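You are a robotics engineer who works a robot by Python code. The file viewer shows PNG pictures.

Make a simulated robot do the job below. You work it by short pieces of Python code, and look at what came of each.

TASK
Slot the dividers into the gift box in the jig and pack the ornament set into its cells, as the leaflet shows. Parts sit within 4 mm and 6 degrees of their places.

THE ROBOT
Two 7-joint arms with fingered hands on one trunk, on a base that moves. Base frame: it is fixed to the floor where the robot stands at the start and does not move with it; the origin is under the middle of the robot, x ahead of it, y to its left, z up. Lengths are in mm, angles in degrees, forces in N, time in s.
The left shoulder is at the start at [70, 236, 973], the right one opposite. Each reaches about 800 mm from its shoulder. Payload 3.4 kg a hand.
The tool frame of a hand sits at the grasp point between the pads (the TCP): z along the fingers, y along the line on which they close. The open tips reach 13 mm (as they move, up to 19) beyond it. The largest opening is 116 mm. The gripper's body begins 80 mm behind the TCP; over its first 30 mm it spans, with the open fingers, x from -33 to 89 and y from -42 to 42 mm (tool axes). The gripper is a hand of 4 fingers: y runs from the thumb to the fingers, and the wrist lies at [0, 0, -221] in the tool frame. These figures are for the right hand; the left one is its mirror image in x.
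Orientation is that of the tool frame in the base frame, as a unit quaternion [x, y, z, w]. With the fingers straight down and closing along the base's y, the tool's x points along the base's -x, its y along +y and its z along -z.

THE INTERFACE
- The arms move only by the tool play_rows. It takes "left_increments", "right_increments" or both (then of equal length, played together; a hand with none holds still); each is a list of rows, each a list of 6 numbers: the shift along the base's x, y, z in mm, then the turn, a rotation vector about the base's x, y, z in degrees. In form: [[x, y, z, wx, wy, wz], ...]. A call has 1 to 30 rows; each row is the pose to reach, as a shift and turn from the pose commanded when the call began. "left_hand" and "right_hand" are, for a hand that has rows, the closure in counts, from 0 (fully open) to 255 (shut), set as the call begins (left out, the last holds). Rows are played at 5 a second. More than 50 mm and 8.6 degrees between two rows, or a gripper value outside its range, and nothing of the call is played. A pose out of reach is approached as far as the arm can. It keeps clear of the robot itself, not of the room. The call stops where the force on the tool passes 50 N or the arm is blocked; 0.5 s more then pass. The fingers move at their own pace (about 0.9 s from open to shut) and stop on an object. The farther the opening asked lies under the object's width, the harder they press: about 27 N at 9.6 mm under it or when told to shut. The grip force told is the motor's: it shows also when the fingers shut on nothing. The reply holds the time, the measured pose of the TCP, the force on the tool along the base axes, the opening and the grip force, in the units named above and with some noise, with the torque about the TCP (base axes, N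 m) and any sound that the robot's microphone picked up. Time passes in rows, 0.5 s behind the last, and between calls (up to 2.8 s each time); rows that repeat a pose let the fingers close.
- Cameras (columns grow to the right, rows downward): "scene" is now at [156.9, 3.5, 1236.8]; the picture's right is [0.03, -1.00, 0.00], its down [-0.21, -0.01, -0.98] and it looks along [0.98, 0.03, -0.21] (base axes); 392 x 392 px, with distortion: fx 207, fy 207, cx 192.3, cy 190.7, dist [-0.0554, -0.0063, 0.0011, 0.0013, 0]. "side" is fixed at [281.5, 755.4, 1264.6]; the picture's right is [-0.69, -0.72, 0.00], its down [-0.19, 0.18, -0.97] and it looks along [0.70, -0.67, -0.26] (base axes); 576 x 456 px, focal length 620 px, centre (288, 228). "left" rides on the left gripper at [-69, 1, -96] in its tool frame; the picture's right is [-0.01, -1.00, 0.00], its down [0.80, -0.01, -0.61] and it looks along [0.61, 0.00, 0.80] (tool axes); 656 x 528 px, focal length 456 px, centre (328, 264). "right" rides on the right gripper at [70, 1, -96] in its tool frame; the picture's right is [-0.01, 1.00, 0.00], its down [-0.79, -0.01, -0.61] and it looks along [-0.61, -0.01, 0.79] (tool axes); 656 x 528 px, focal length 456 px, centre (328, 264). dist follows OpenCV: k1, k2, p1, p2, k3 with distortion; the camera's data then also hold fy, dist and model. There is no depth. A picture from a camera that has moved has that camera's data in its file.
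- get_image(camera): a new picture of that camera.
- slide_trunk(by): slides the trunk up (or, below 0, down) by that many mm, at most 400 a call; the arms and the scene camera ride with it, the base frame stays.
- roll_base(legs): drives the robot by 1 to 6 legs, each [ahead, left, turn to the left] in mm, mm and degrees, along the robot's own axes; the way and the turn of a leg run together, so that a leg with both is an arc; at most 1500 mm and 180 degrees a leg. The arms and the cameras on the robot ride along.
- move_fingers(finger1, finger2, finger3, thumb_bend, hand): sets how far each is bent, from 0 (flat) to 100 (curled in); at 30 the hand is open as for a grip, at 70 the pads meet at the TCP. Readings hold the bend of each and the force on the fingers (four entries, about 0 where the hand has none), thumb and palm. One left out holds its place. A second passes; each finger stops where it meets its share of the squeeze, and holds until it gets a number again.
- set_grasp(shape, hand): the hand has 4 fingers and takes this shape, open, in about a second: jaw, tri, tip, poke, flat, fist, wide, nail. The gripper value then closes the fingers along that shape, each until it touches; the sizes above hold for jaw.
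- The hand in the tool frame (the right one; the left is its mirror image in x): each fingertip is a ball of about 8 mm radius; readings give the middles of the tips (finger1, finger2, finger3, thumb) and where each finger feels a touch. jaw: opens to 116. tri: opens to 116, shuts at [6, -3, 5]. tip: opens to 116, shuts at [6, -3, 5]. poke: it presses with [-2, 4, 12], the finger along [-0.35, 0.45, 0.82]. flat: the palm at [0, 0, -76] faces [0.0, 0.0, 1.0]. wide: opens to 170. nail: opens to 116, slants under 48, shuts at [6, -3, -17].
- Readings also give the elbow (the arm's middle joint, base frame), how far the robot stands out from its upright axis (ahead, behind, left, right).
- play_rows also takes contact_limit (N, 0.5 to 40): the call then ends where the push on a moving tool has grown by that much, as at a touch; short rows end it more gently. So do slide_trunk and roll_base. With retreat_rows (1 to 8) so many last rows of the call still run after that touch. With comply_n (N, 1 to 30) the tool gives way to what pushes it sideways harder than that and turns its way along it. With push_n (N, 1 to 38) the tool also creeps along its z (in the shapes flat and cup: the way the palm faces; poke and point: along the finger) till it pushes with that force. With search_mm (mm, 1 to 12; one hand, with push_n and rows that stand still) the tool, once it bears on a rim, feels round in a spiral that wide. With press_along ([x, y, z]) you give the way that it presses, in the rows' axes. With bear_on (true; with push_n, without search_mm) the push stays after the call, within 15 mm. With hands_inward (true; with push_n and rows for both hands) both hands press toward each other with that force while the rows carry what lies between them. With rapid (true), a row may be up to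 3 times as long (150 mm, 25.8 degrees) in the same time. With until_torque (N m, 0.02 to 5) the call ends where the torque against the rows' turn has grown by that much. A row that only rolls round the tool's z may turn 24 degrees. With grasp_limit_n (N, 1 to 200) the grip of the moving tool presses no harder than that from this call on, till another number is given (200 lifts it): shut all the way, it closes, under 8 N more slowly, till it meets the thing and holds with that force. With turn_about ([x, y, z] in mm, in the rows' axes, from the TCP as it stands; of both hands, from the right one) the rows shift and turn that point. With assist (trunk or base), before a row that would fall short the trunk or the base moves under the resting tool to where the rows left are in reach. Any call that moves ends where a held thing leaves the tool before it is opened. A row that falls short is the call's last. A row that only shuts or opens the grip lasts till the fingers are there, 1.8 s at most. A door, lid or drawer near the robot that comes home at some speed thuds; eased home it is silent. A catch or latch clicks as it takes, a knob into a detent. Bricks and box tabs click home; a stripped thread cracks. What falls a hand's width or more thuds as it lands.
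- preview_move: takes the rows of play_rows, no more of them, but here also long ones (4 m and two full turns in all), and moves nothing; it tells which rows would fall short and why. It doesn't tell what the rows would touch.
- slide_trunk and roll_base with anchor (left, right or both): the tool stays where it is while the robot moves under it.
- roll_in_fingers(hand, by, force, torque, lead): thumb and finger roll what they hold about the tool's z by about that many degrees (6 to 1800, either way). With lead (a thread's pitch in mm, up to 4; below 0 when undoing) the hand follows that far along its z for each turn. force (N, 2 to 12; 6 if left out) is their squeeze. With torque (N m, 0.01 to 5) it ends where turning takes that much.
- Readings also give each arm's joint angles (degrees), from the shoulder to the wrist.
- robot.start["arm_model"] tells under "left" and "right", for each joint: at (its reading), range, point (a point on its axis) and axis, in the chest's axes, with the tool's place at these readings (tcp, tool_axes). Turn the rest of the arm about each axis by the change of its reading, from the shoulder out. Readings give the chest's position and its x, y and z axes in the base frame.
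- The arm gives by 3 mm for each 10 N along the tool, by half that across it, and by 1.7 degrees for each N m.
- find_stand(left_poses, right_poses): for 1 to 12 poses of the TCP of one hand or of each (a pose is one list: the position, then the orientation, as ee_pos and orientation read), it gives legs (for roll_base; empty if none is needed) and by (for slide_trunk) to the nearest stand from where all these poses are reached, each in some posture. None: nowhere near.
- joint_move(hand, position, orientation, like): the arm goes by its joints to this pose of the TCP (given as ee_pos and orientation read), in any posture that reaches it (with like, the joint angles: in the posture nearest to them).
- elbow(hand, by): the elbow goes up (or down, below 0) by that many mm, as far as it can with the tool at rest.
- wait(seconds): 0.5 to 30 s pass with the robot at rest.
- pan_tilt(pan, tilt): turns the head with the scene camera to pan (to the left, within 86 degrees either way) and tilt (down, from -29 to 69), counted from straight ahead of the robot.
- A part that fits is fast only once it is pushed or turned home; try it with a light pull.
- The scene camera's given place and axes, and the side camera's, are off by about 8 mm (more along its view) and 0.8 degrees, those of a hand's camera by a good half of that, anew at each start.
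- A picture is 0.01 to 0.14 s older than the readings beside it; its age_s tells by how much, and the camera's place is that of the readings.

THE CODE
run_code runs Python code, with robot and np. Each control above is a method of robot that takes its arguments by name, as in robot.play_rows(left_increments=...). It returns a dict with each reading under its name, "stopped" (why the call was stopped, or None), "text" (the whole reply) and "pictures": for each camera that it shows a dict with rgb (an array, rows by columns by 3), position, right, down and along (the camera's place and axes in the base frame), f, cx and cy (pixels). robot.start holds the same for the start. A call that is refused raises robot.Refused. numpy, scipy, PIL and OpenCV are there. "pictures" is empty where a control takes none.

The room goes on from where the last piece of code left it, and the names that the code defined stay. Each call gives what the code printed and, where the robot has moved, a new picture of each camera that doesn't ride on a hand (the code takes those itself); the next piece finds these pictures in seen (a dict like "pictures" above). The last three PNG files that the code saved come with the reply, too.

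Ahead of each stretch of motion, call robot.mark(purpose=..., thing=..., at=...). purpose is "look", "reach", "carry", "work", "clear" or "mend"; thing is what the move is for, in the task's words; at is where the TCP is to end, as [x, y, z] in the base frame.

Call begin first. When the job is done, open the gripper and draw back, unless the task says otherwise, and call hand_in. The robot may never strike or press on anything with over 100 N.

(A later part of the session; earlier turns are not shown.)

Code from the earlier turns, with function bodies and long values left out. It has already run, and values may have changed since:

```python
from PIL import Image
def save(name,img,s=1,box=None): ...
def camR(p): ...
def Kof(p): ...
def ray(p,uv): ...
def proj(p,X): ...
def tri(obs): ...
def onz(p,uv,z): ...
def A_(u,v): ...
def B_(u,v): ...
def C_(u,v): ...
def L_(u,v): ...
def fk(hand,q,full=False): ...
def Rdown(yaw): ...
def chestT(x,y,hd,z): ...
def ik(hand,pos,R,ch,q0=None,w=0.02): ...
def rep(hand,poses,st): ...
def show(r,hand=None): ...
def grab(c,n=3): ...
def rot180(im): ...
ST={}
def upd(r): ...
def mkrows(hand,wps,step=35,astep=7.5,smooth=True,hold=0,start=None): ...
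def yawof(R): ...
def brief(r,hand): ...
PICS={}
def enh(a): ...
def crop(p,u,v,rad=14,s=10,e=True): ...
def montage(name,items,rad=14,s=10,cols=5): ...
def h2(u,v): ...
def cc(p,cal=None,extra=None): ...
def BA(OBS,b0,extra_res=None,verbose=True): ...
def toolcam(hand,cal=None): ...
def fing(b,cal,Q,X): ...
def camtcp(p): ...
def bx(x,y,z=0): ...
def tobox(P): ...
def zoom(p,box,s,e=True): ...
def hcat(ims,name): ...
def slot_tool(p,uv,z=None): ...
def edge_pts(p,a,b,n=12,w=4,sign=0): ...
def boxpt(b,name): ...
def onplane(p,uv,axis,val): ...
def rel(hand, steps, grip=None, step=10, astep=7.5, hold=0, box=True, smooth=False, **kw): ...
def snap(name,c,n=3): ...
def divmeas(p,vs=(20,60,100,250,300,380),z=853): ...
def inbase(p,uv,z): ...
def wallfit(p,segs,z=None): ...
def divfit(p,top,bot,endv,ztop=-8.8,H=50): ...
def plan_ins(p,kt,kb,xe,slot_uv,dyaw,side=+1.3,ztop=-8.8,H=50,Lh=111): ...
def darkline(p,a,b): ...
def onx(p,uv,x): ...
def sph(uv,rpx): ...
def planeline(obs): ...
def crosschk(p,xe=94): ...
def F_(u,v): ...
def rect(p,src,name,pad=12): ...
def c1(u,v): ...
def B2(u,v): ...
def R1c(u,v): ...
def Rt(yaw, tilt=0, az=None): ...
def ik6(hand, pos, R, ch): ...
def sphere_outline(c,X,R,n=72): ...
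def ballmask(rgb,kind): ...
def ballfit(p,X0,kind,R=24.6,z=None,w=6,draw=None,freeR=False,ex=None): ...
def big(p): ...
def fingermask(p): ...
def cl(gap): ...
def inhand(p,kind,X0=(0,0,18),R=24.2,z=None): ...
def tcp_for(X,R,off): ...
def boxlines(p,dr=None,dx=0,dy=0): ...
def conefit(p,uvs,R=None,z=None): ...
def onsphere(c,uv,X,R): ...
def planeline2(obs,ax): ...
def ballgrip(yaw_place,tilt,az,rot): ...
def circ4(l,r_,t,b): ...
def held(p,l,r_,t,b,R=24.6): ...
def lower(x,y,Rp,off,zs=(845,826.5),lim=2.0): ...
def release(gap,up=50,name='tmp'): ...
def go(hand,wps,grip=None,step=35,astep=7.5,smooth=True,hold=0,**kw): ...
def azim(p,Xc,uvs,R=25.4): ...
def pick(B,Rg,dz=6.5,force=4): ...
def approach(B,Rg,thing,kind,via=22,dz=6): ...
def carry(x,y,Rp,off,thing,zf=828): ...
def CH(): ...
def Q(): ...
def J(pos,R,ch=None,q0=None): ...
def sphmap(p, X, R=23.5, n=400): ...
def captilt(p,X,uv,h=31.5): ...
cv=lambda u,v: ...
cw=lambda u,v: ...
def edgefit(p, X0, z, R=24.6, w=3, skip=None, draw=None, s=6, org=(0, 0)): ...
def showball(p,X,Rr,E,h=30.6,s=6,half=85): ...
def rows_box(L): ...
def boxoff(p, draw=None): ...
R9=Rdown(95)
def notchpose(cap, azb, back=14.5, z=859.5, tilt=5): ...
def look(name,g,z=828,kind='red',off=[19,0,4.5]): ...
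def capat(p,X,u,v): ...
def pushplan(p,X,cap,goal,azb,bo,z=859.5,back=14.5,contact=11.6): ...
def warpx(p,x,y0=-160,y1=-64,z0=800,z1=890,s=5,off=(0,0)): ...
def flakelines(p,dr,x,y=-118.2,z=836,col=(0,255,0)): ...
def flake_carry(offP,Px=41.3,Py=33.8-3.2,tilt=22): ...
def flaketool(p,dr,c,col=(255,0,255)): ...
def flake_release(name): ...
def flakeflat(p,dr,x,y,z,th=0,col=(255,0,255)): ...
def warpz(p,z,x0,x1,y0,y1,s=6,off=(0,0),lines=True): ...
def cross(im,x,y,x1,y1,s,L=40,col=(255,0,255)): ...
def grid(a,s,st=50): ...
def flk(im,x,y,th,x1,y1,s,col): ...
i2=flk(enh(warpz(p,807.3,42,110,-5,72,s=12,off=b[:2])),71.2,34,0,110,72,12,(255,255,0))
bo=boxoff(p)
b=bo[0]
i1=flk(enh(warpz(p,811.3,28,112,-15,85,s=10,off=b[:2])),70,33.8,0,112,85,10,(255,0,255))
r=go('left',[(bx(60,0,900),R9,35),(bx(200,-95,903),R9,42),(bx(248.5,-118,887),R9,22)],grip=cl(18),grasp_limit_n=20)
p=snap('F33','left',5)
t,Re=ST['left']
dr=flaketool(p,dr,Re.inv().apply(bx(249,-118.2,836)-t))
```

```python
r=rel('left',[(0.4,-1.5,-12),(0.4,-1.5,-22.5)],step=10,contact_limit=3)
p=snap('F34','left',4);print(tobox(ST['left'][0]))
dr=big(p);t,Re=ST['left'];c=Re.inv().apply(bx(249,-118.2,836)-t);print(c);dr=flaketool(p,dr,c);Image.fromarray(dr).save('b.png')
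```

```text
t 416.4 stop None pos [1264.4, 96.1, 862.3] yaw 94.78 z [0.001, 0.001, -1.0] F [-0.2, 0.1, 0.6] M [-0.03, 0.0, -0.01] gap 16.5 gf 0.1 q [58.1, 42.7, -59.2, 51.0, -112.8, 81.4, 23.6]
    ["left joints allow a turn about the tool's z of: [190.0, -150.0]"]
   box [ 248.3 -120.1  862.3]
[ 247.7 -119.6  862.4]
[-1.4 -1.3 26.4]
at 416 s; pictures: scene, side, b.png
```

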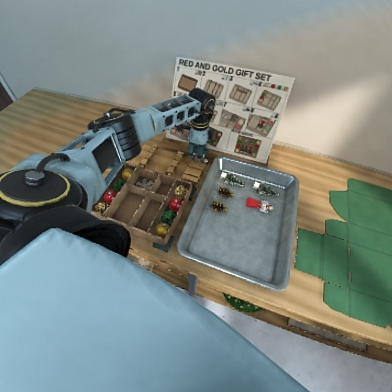

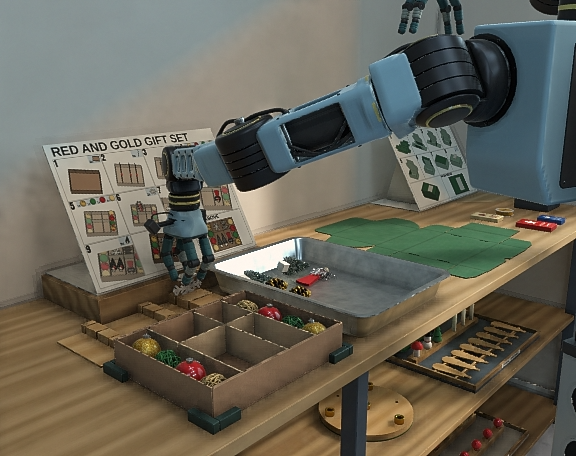

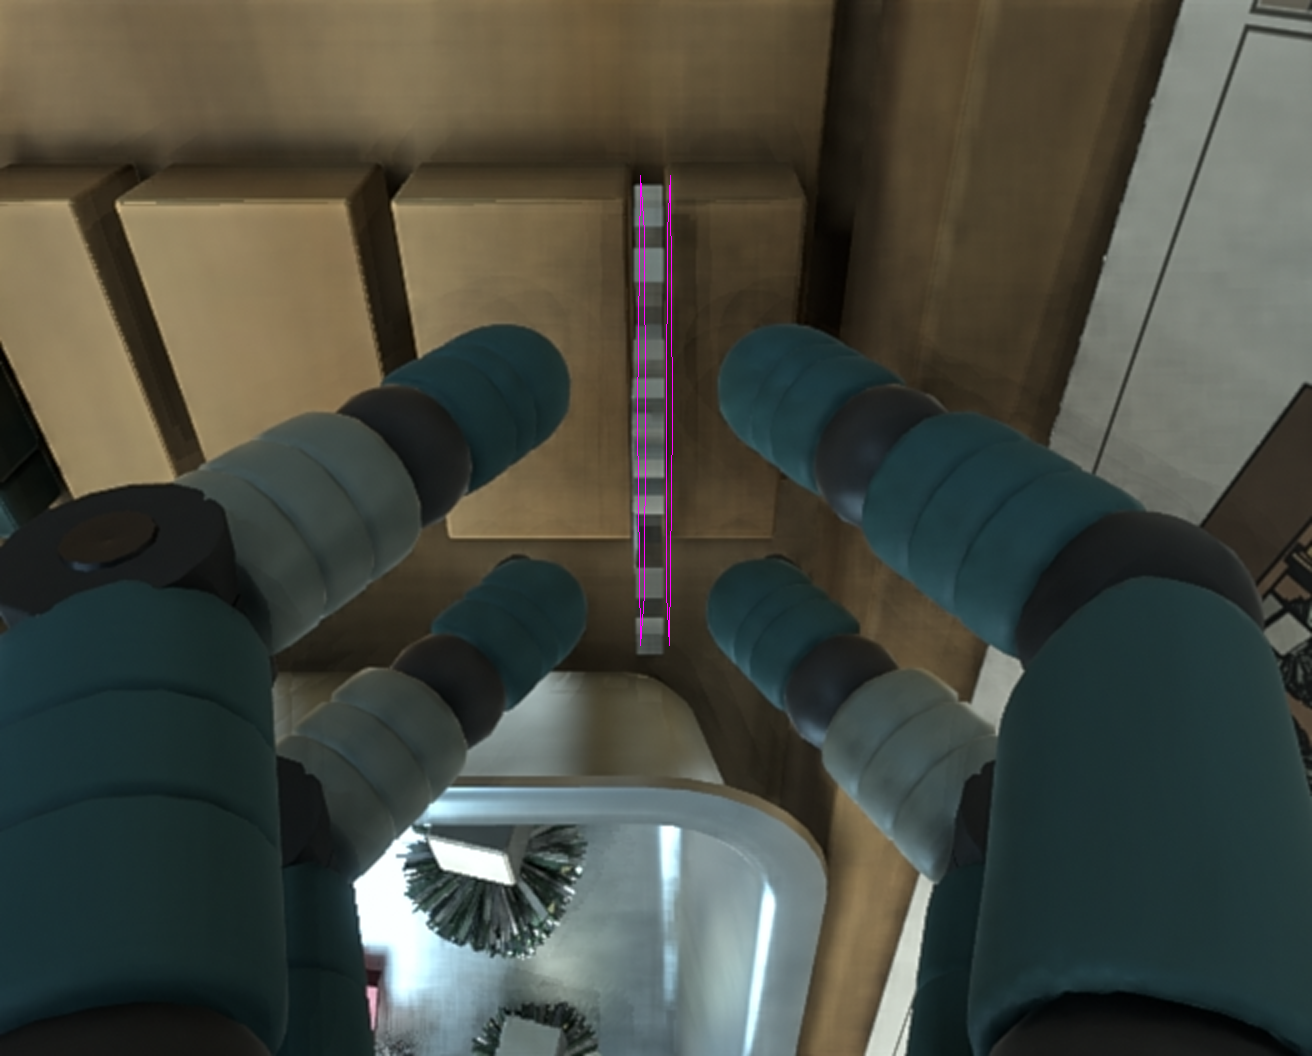

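```python
r=upd(robot.play_rows(left_increments=rows_box([(0.3,0,0)]),left_hand=255,grasp_limit_n=5));brief(r,'left');print(r['left_finger forces'],r['left_fingertips'])
p=snap('F35','left',4);print(tobox(ST['left'][0]))
dr=big(p);dr=flaketool(p,dr,[0,0,26.4]);Image.fromarray(dr).save('b.png')
```

```text
t 417.9 stop None pos [1264.3, 96.1, 862.2] yaw 94.78 z [0.001, 0.001, -1.0] F [0.7, -0.3, 0.0] M [0.0, 0.01, -0.02] gap 0.1 gf 4.9 q [58.1, 42.8, -59.2, 51.0, -112.8, 81.4, 23.6]
    ["left joints allow a turn about the tool's z of: [190.0, -150.0]"]
[5.7, 4.7, 4.5, 0.0, 6.1, 0.1] [[-20.1, 8.9, 5.5], [19.0, 7.8, 3.9], [18.8, -8.1, 4.1], [-18.7, -7.9, 4.5]]
[ 247.6 -119.6  862.3]
at 418 s; pictures: scene, side, b.png
```

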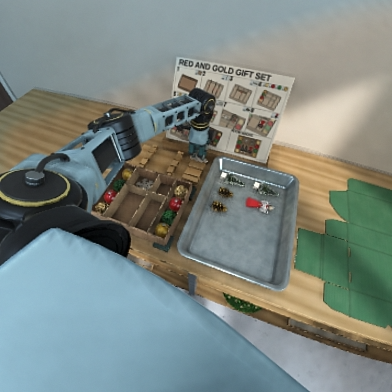

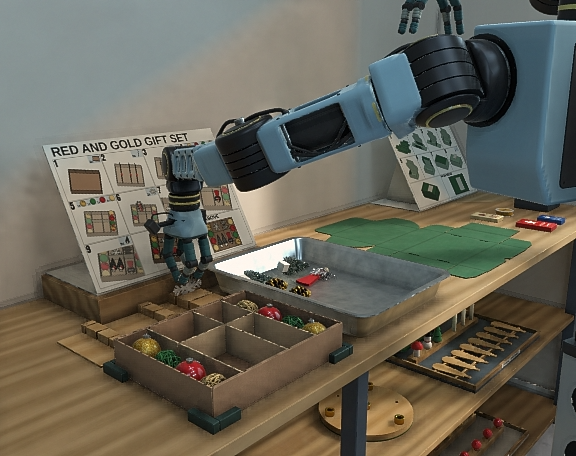

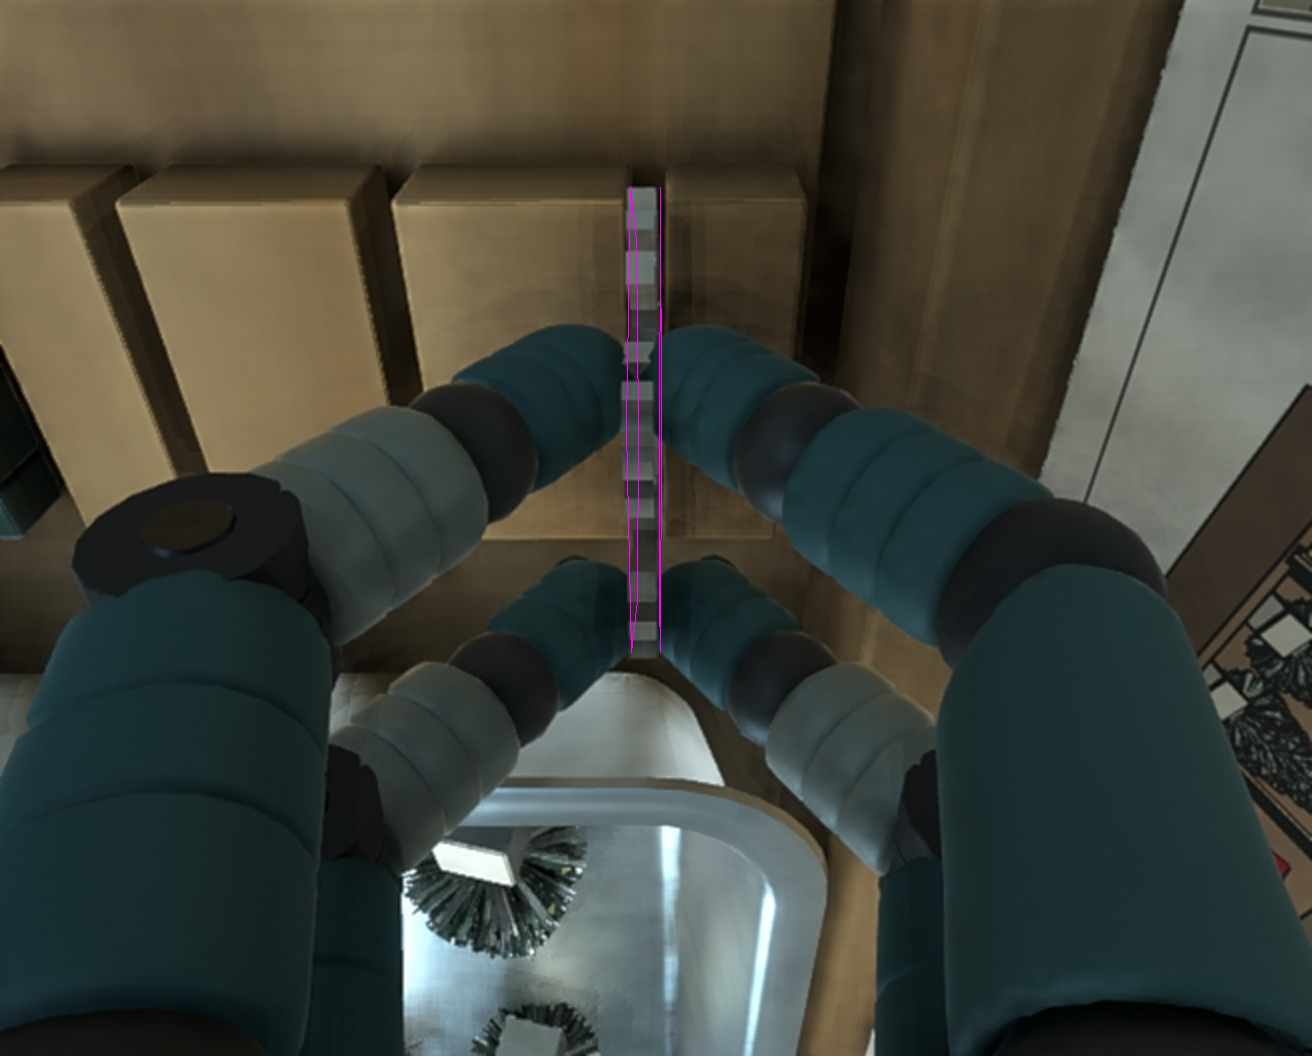

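```python
offP=np.array([0.2,-1.2,58.0])
r,Rf=flake_carry(offP,Px=41.0,Py=31.0)
p=snap('F36','left',5);bo=boxoff(p);print(bo);b=bo[0]
t,Re=ST['left'];print('P',tobox(t+Re.apply(offP))-np.r_[b[:2],0])
dr=big(p);dr=flaketool(p,dr,[0.2,0.3,26.4]);Image.fromarray(dr).save('b.png')
i1=flk(enh(warpz(p,811.3,28,112,-15,85,s=10,off=b[:2])),68.7,34.2,0,112,85,10,(255,0,255));Image.fromarray(i1).save('a.png')
```

```text
t 421.1 stop None pos [1066.6, 232.5, 920.8] yaw 95.53 z [-0.375, -0.036, -0.926] F [1.0, -1.1, -0.1] M [0.0, 0.01, -0.01] gap 0.1 gf 5.4 q [41.2, 82.7, -56.3, 86.6, -86.2, 95.1, 22.7]
    ["left joints allow a turn about the tool's z of: [190.0, -150.0]"]
(array([-0.9, -3.7, -0.3]), 21, 11)
P [ 42.6  35.7 867.3]
at 421 s; pictures: scene, side, b.png, a.png
```

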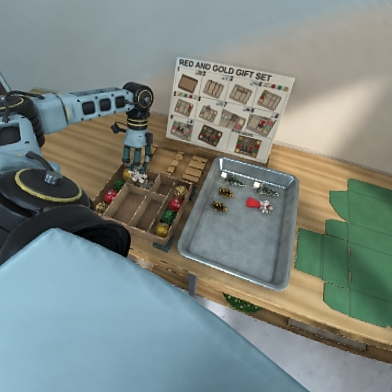

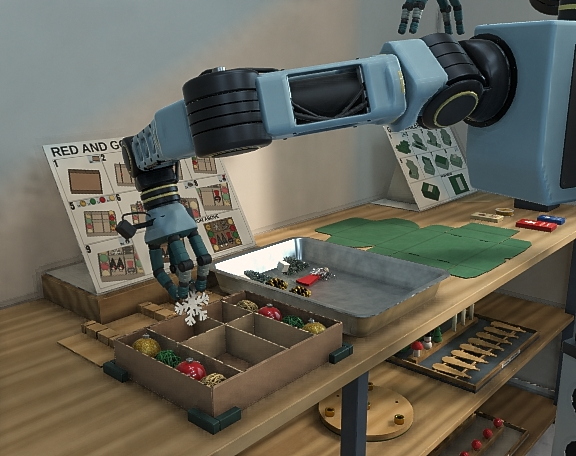

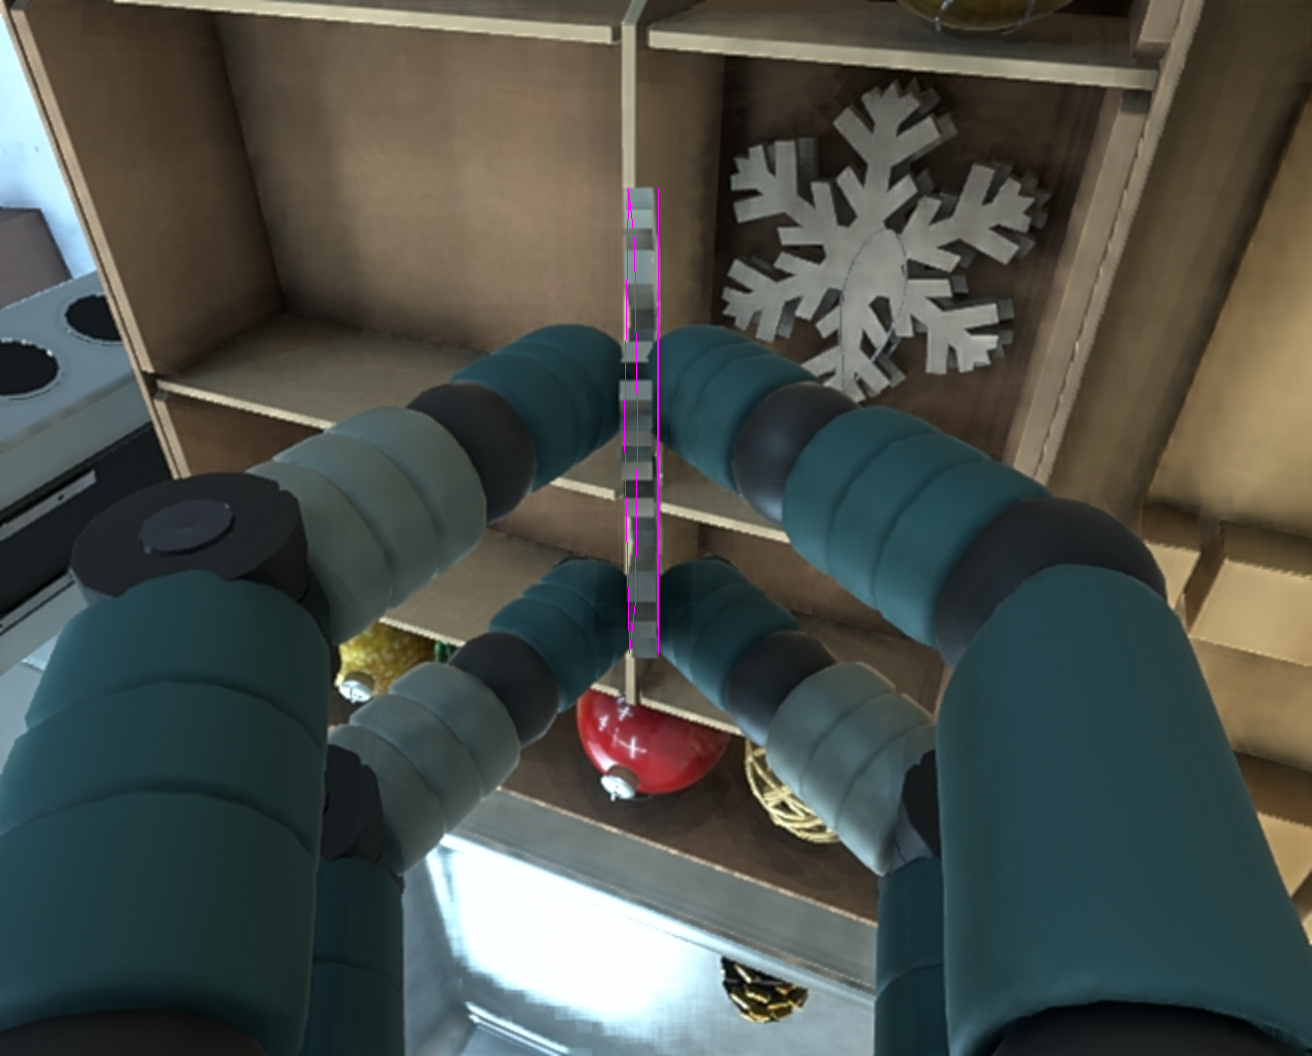

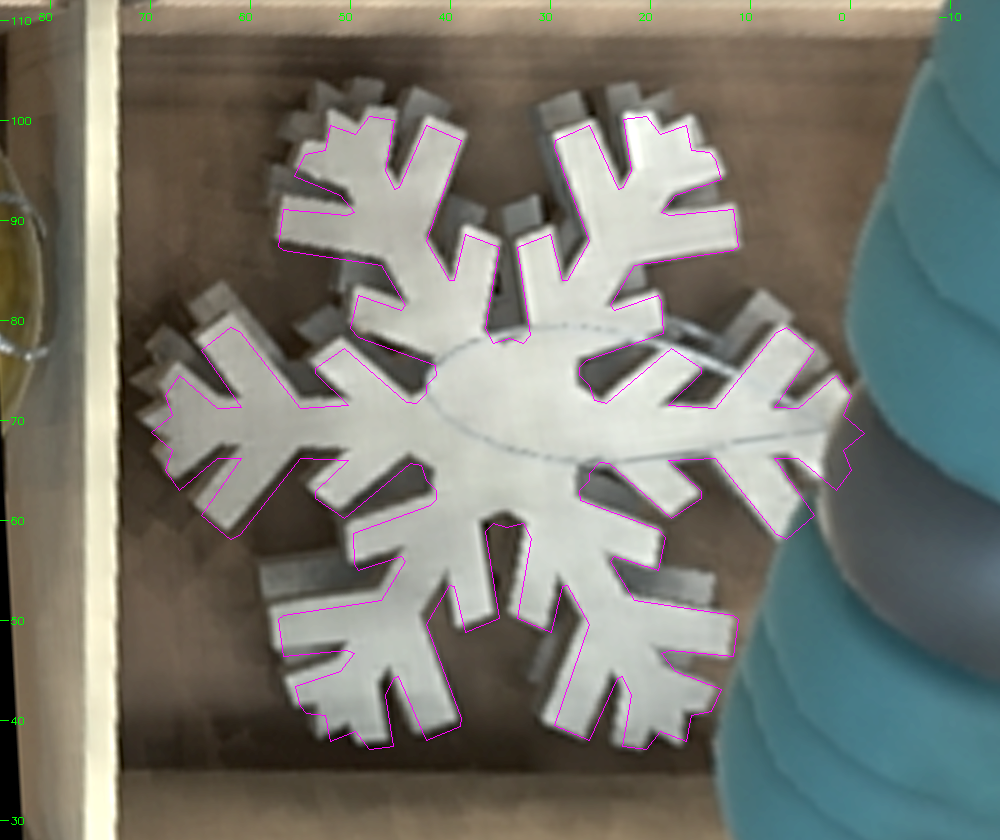

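```python
r=rel('left',[(0,-0.5,-12),(-0.5,-1,-30),(-1.2,-1.1,-44),(-1.5,-1.1,-52)],step=10,contact_limit=2.5)
p=snap('F37','left',5);bo=boxoff(p);print(bo);b=bo[0]
t,Re=ST['left'];print('P',tobox(t+Re.apply(offP))-np.r_[b[:2],0])
i1=flk(enh(warpz(p,811.3,28,112,-15,85,s=10,off=b[:2])),69,34.5,0,112,85,10,(255,0,255));Image.fromarray(i1).save('a.png')
```

```text
t 423.7 stop None pos [1064.7, 231.3, 868.4] yaw 95.45 z [-0.375, -0.036, -0.926] F [0.3, 0.2, 0.4] M [0.02, 0.02, -0.02] gap 0.1 gf 5.4 q [37.4, 78.3, -58.7, 82.0, -88.5, 88.9, 21.1]
    ["left joints allow a turn about the tool's z of: [190.0, -150.0]"]
   box [ 61.2  32.1 868.4]
(array([-0.3, -3.6, -0.3]), 40, 15)
P [ 40.   35.  813.8]
at 424 s; pictures: scene, side, a.png
```

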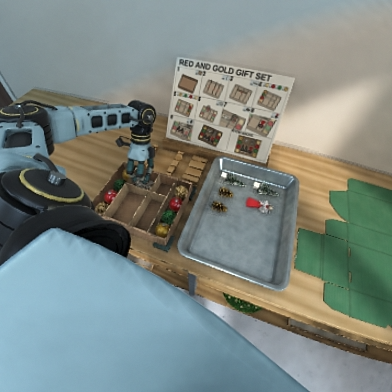

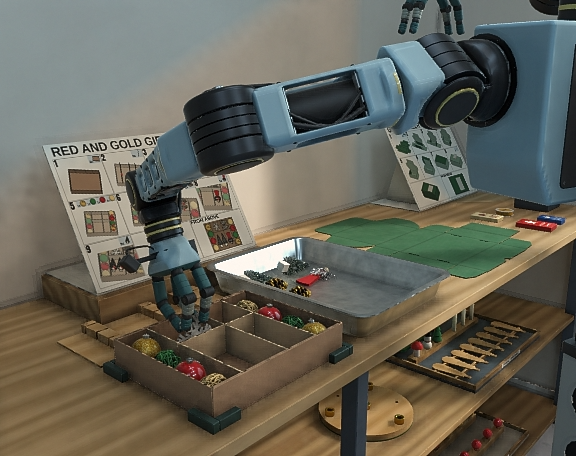

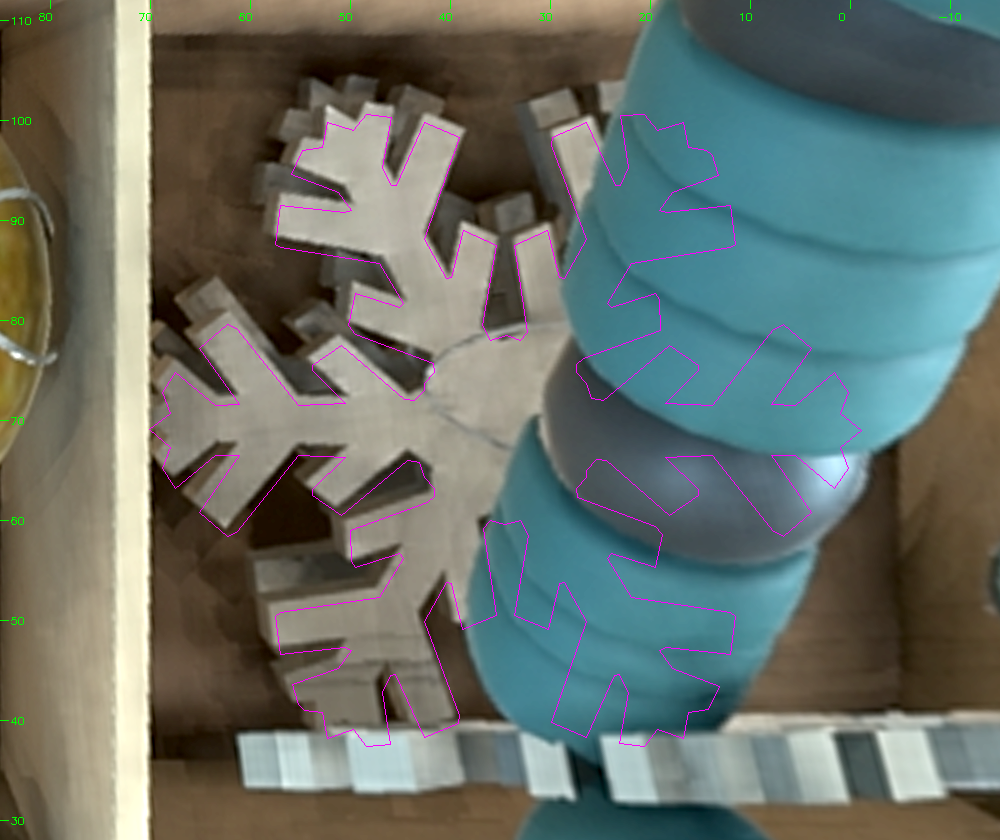

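```python
r=rel('left',[(1.8,-0.3,-0.5),(1.8,-0.3,-1.5),(1.8,-0.3,-2.3),(1.8,-0.3,-3.0),(1.8,-0.3,-3.7),(1.8,-0.3,-4.4),(1.8,-0.3,-5.0)],step=10,contact_limit=1.3)
p=snap('F38','left',5);bo=boxoff(p);print(bo);b=bo[0]
t,Re=ST['left'];print('P',tobox(t+Re.apply(offP))-np.r_[b[:2],0])
i1=flk(enh(warpz(p,811.3,28,112,-15,85,s=10,off=b[:2])),69.5,34.8,0,112,85,10,(255,0,255));Image.fromarray(i1).save('a.png')
```

```text
t 424.9 stop stopped in row 1 (left hand): the force on the tool changed by as much as was asked; the commanded pose now lies on the row's line, as far along as the tool got pos [1065.5, 231.2, 864.9] yaw 95.53 z [-0.375, -0.036, -0.926] F [-0.1, 0.0, 1.5] M [0.03, -0.03, -0.04] gap 0.1 gf 5.5 q [37.4, 77.8, -58.7, 81.3, -88.8, 88.7, 20.8]
    ["left joints allow a turn about the tool's z of: [190.0, -150.0]", "stopped in row 1 (left hand): the force on the tool changed by as much as was asked; the commanded pose now lies on the row's line, as far along as the tool got"]
   box [ 62.   31.9 864.9]
(array([-0. , -3.8, -0.1]), 42, 16)
P [ 41.   34.8 810.6]
at 425 s; pictures: scene, side, a.png
```

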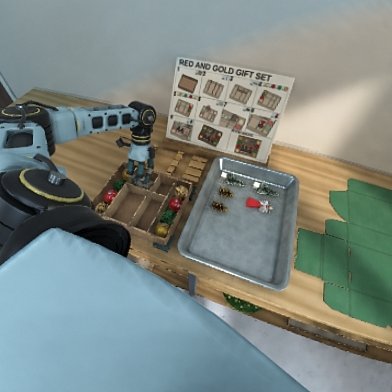

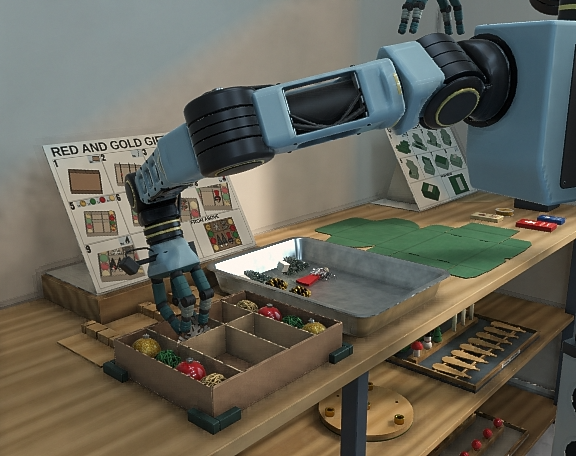

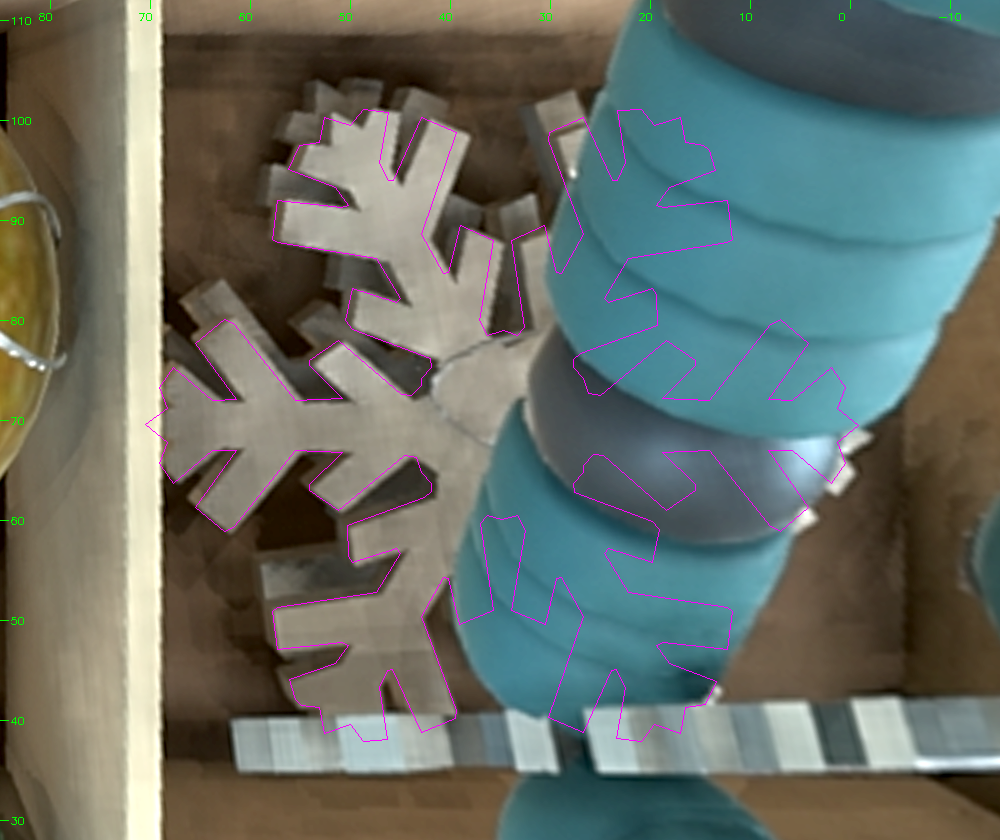

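```python
p,bo=flake_release('F39');b=bo[0]
i1=flk(enh(warpz(p,815.3,28,112,-15,85,s=10,off=b[:2])),70.4,33.8,0,112,85,10,(255,0,255));Image.fromarray(i1).save('a.png');Image.fromarray(big(p)).save('b.png')
```

```text
t 427.9 stop None pos [1079.2, 231.3, 909.7] yaw 95.41 z [-0.195, -0.025, -0.981] F [0.5, 0.6, 0.7] M [-0.02, 0.0, 0.0] gap 12.0 gf 0.1 q [37.2, 88.9, -56.6, 94.7, -87.3, 80.6, 25.1]
    ["left joints allow a turn about the tool's z of: [190.0, -140.0]"]
[]
(array([-0.3, -3.6, -0.1]), 31, 9)
at 428 s; pictures: scene, side, a.png, b.png
```

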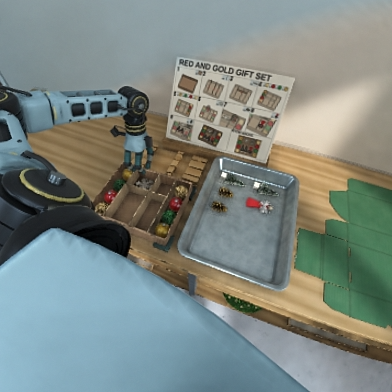

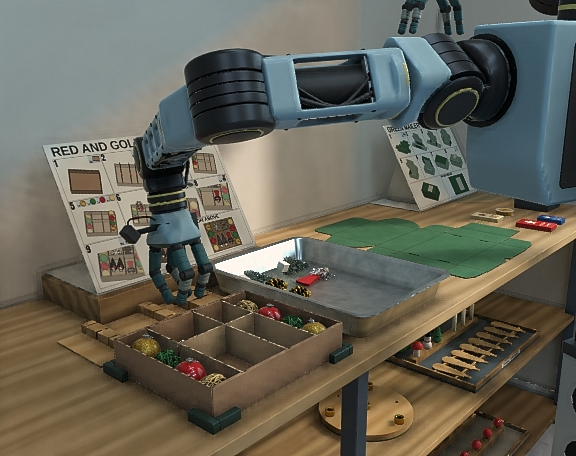

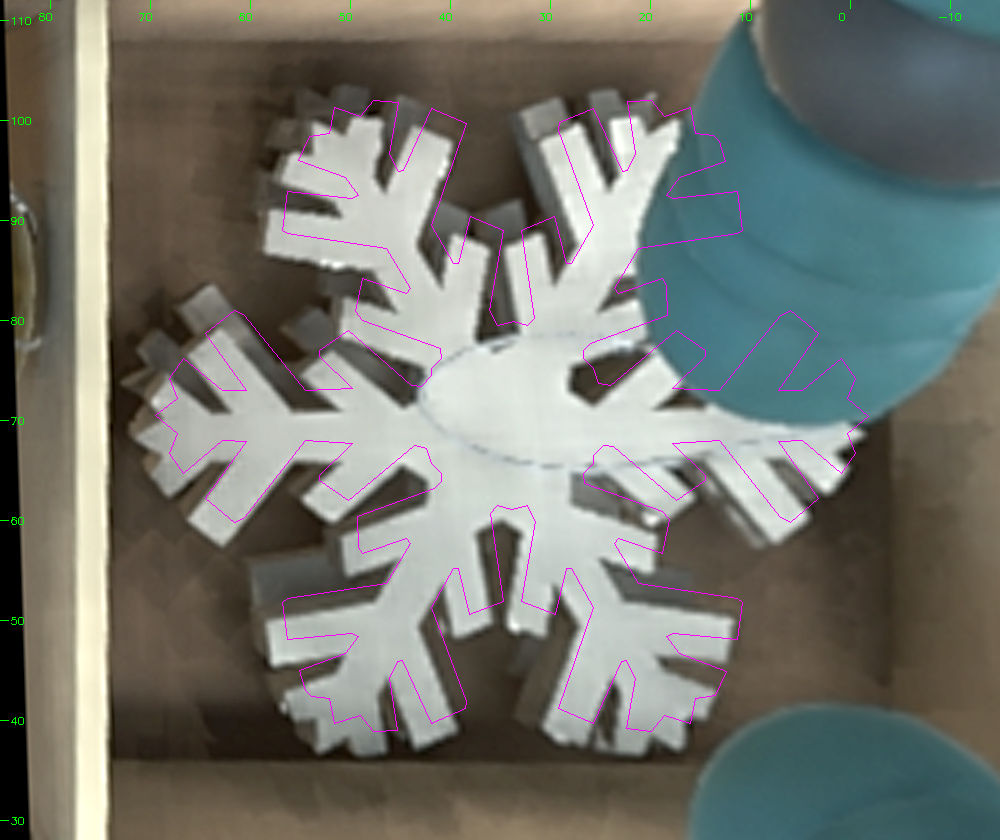

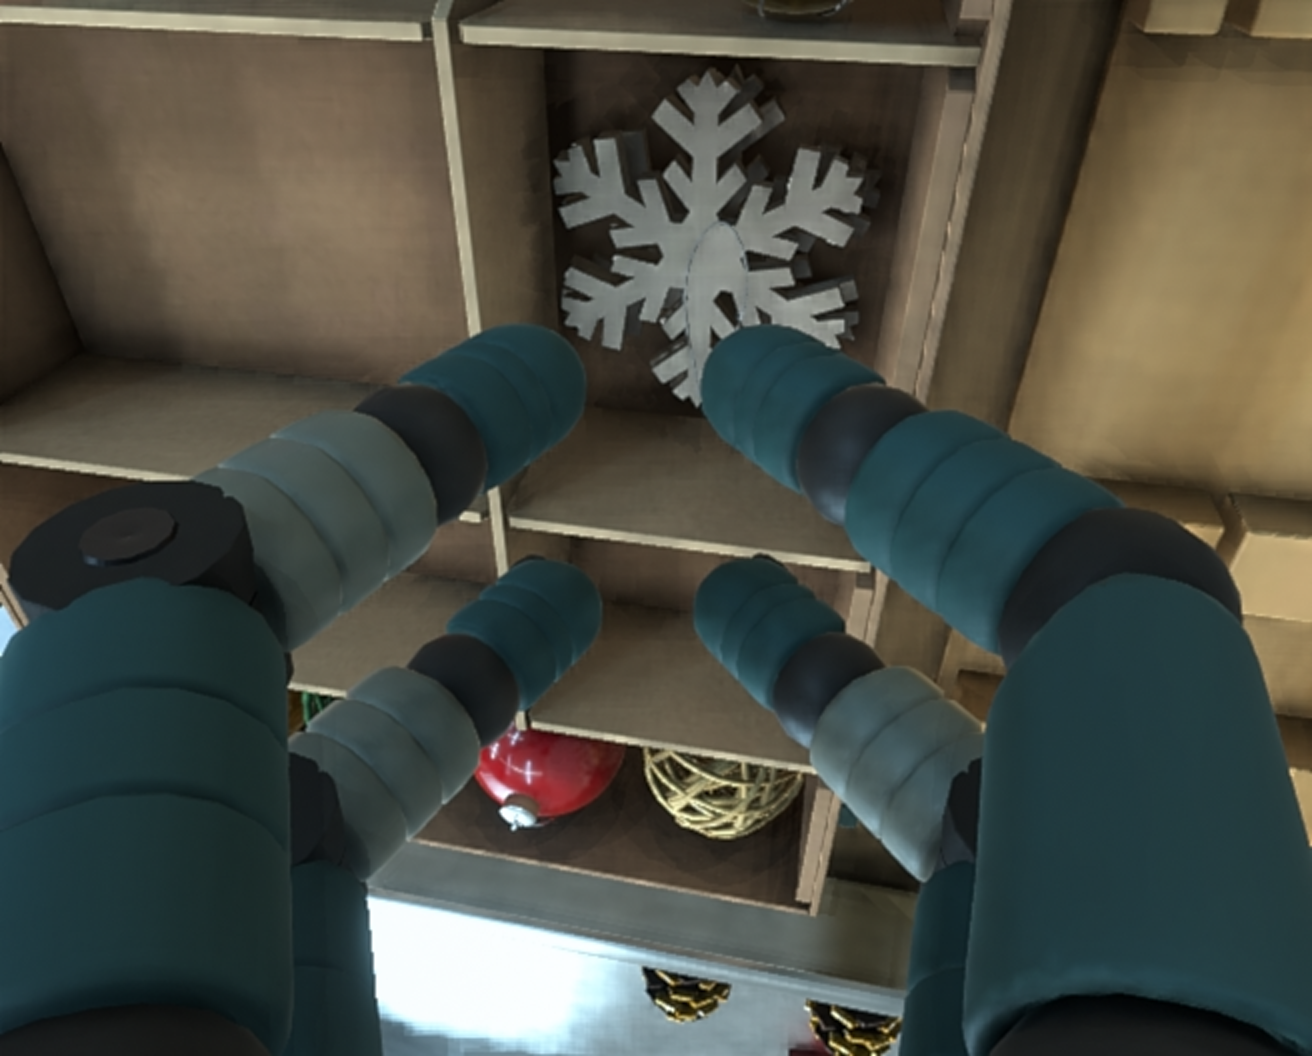

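```python
Image.fromarray(enh(big(PICS['R1b']))).save('a.png');Image.fromarray(enh(big(PICS['ratapp']))).save('b.png');Image.fromarray(enh(big(PICS['L2']))).save('c.png')
for n in['R1b','ratapp','L2']:print(n,tobox(PICS[n]['position']),PICS[n]['along'])
```

```text
R1b [  29.6 -347.9 1338.5] [ 0.6 -0.1 -0.8]
ratapp [   4.2 -416.2  980.9] [ 0.6 -0.  -0.8]
L2 [ 130.   -18.8 1241.6] [-0.5  0.4 -0.8]
at 428 s; pictures: a.png, b.png, c.png
```

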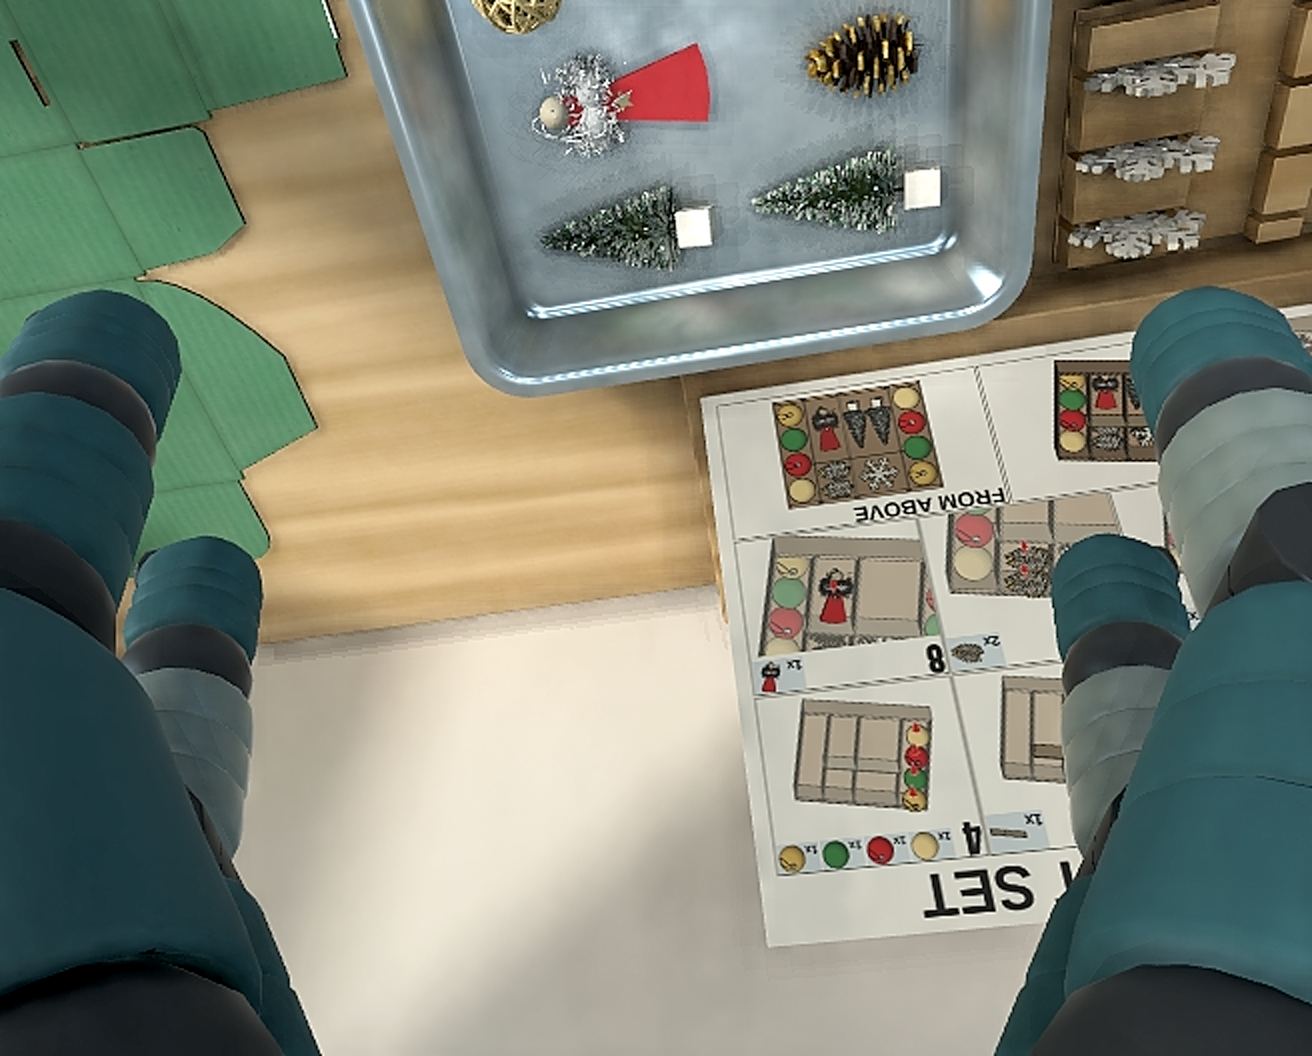

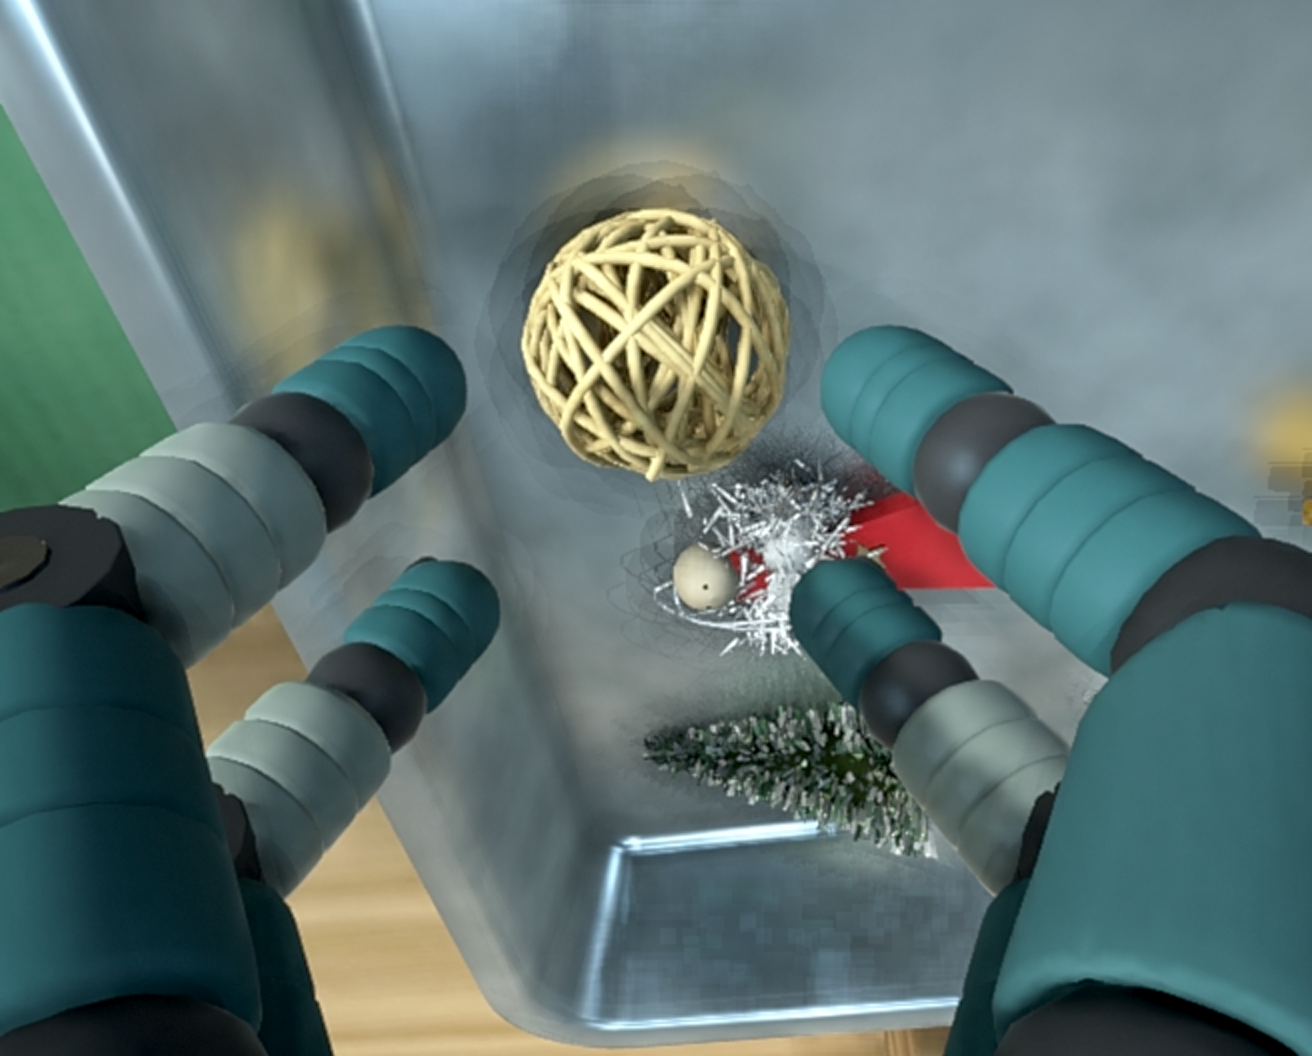

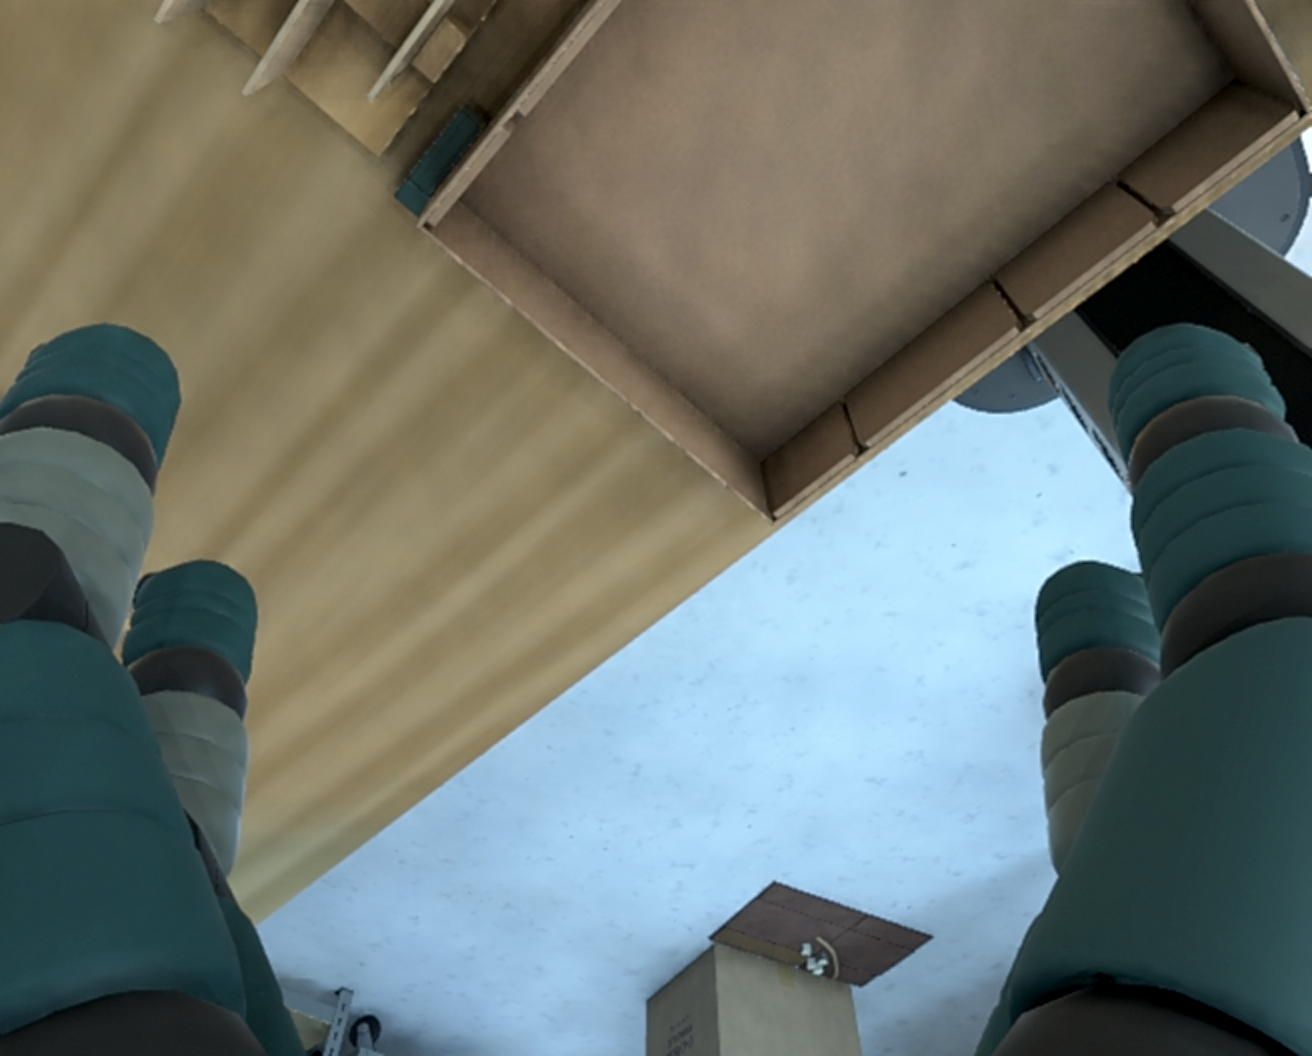

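```python
def sees(q,P):
    c=cc(q)
    if (P-c['position'])@c['along']<30:return None
    uv=proj(c,np.array([P]))[0]
    if 20<uv[0]<636 and 20<uv[1]<508:
        try:
            if fingermask(q)[int(uv[1]),int(uv[0])]:return None
        except Exception: pass
        return round(float(np.linalg.norm(P-c['position'])))
for nm,P in [('A',bx(71,-256,821)),('B',bx(131,-256,821)),('ang',bx(140,-385,810)),('t1',bx(205,-270,822)),('t2',bx(205,-400,822))]:
    print(nm,sorted([(sees(q,P),k) for k,q in PICS.items() if q['rgb'].shape[1]==656 and 'ee' in q and sees(q,P)])[:12])
pr=snap('R3','right',4)
im=warpz(pr,821,20,280,-480,-190,s=4);Image.fromarray(enh(im)).save('a.png')
```

```text
A [(123, 'L45'), (124, 'L44'), (202, 'L36'), (207, 'L34'), (212, 'L32'), (213, 'L33'), (217, 'L37'), (222, 'L35'), (255, 'L113'), (262, 'L114'), (276, 'L112'), (280, 'L110')]
B [(258, 'F3'), (267, 'F1'), (279, 'F8'), (291, 'L31'), (404, 'F16'), (404, 'F7'), (405, 'F39'), (474, 'L120')]
ang [(186, 'L86'), (222, 'app'), (222, 'ratapp'), (380, 'F1'), (389, 'F8'), (541, 'R1'), (541, 'R1b')]
t1 [(263, 'F10'), (263, 'F9'), (265, 'F34'), (265, 'F35'), (268, 'F2'), (268, 'F3'), (277, 'F1'), (278, 'F8'), (281, 'F33'), (327, 'L85'), (372, 'L66'), (372, 'L67')]
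t2 [(231, 'L86'), (258, 'app'), (258, 'ratapp'), (388, 'F1'), (547, 'R1'), (547, 'R1b'), (692, 'R2')]
at 428 s; pictures: a.png
```

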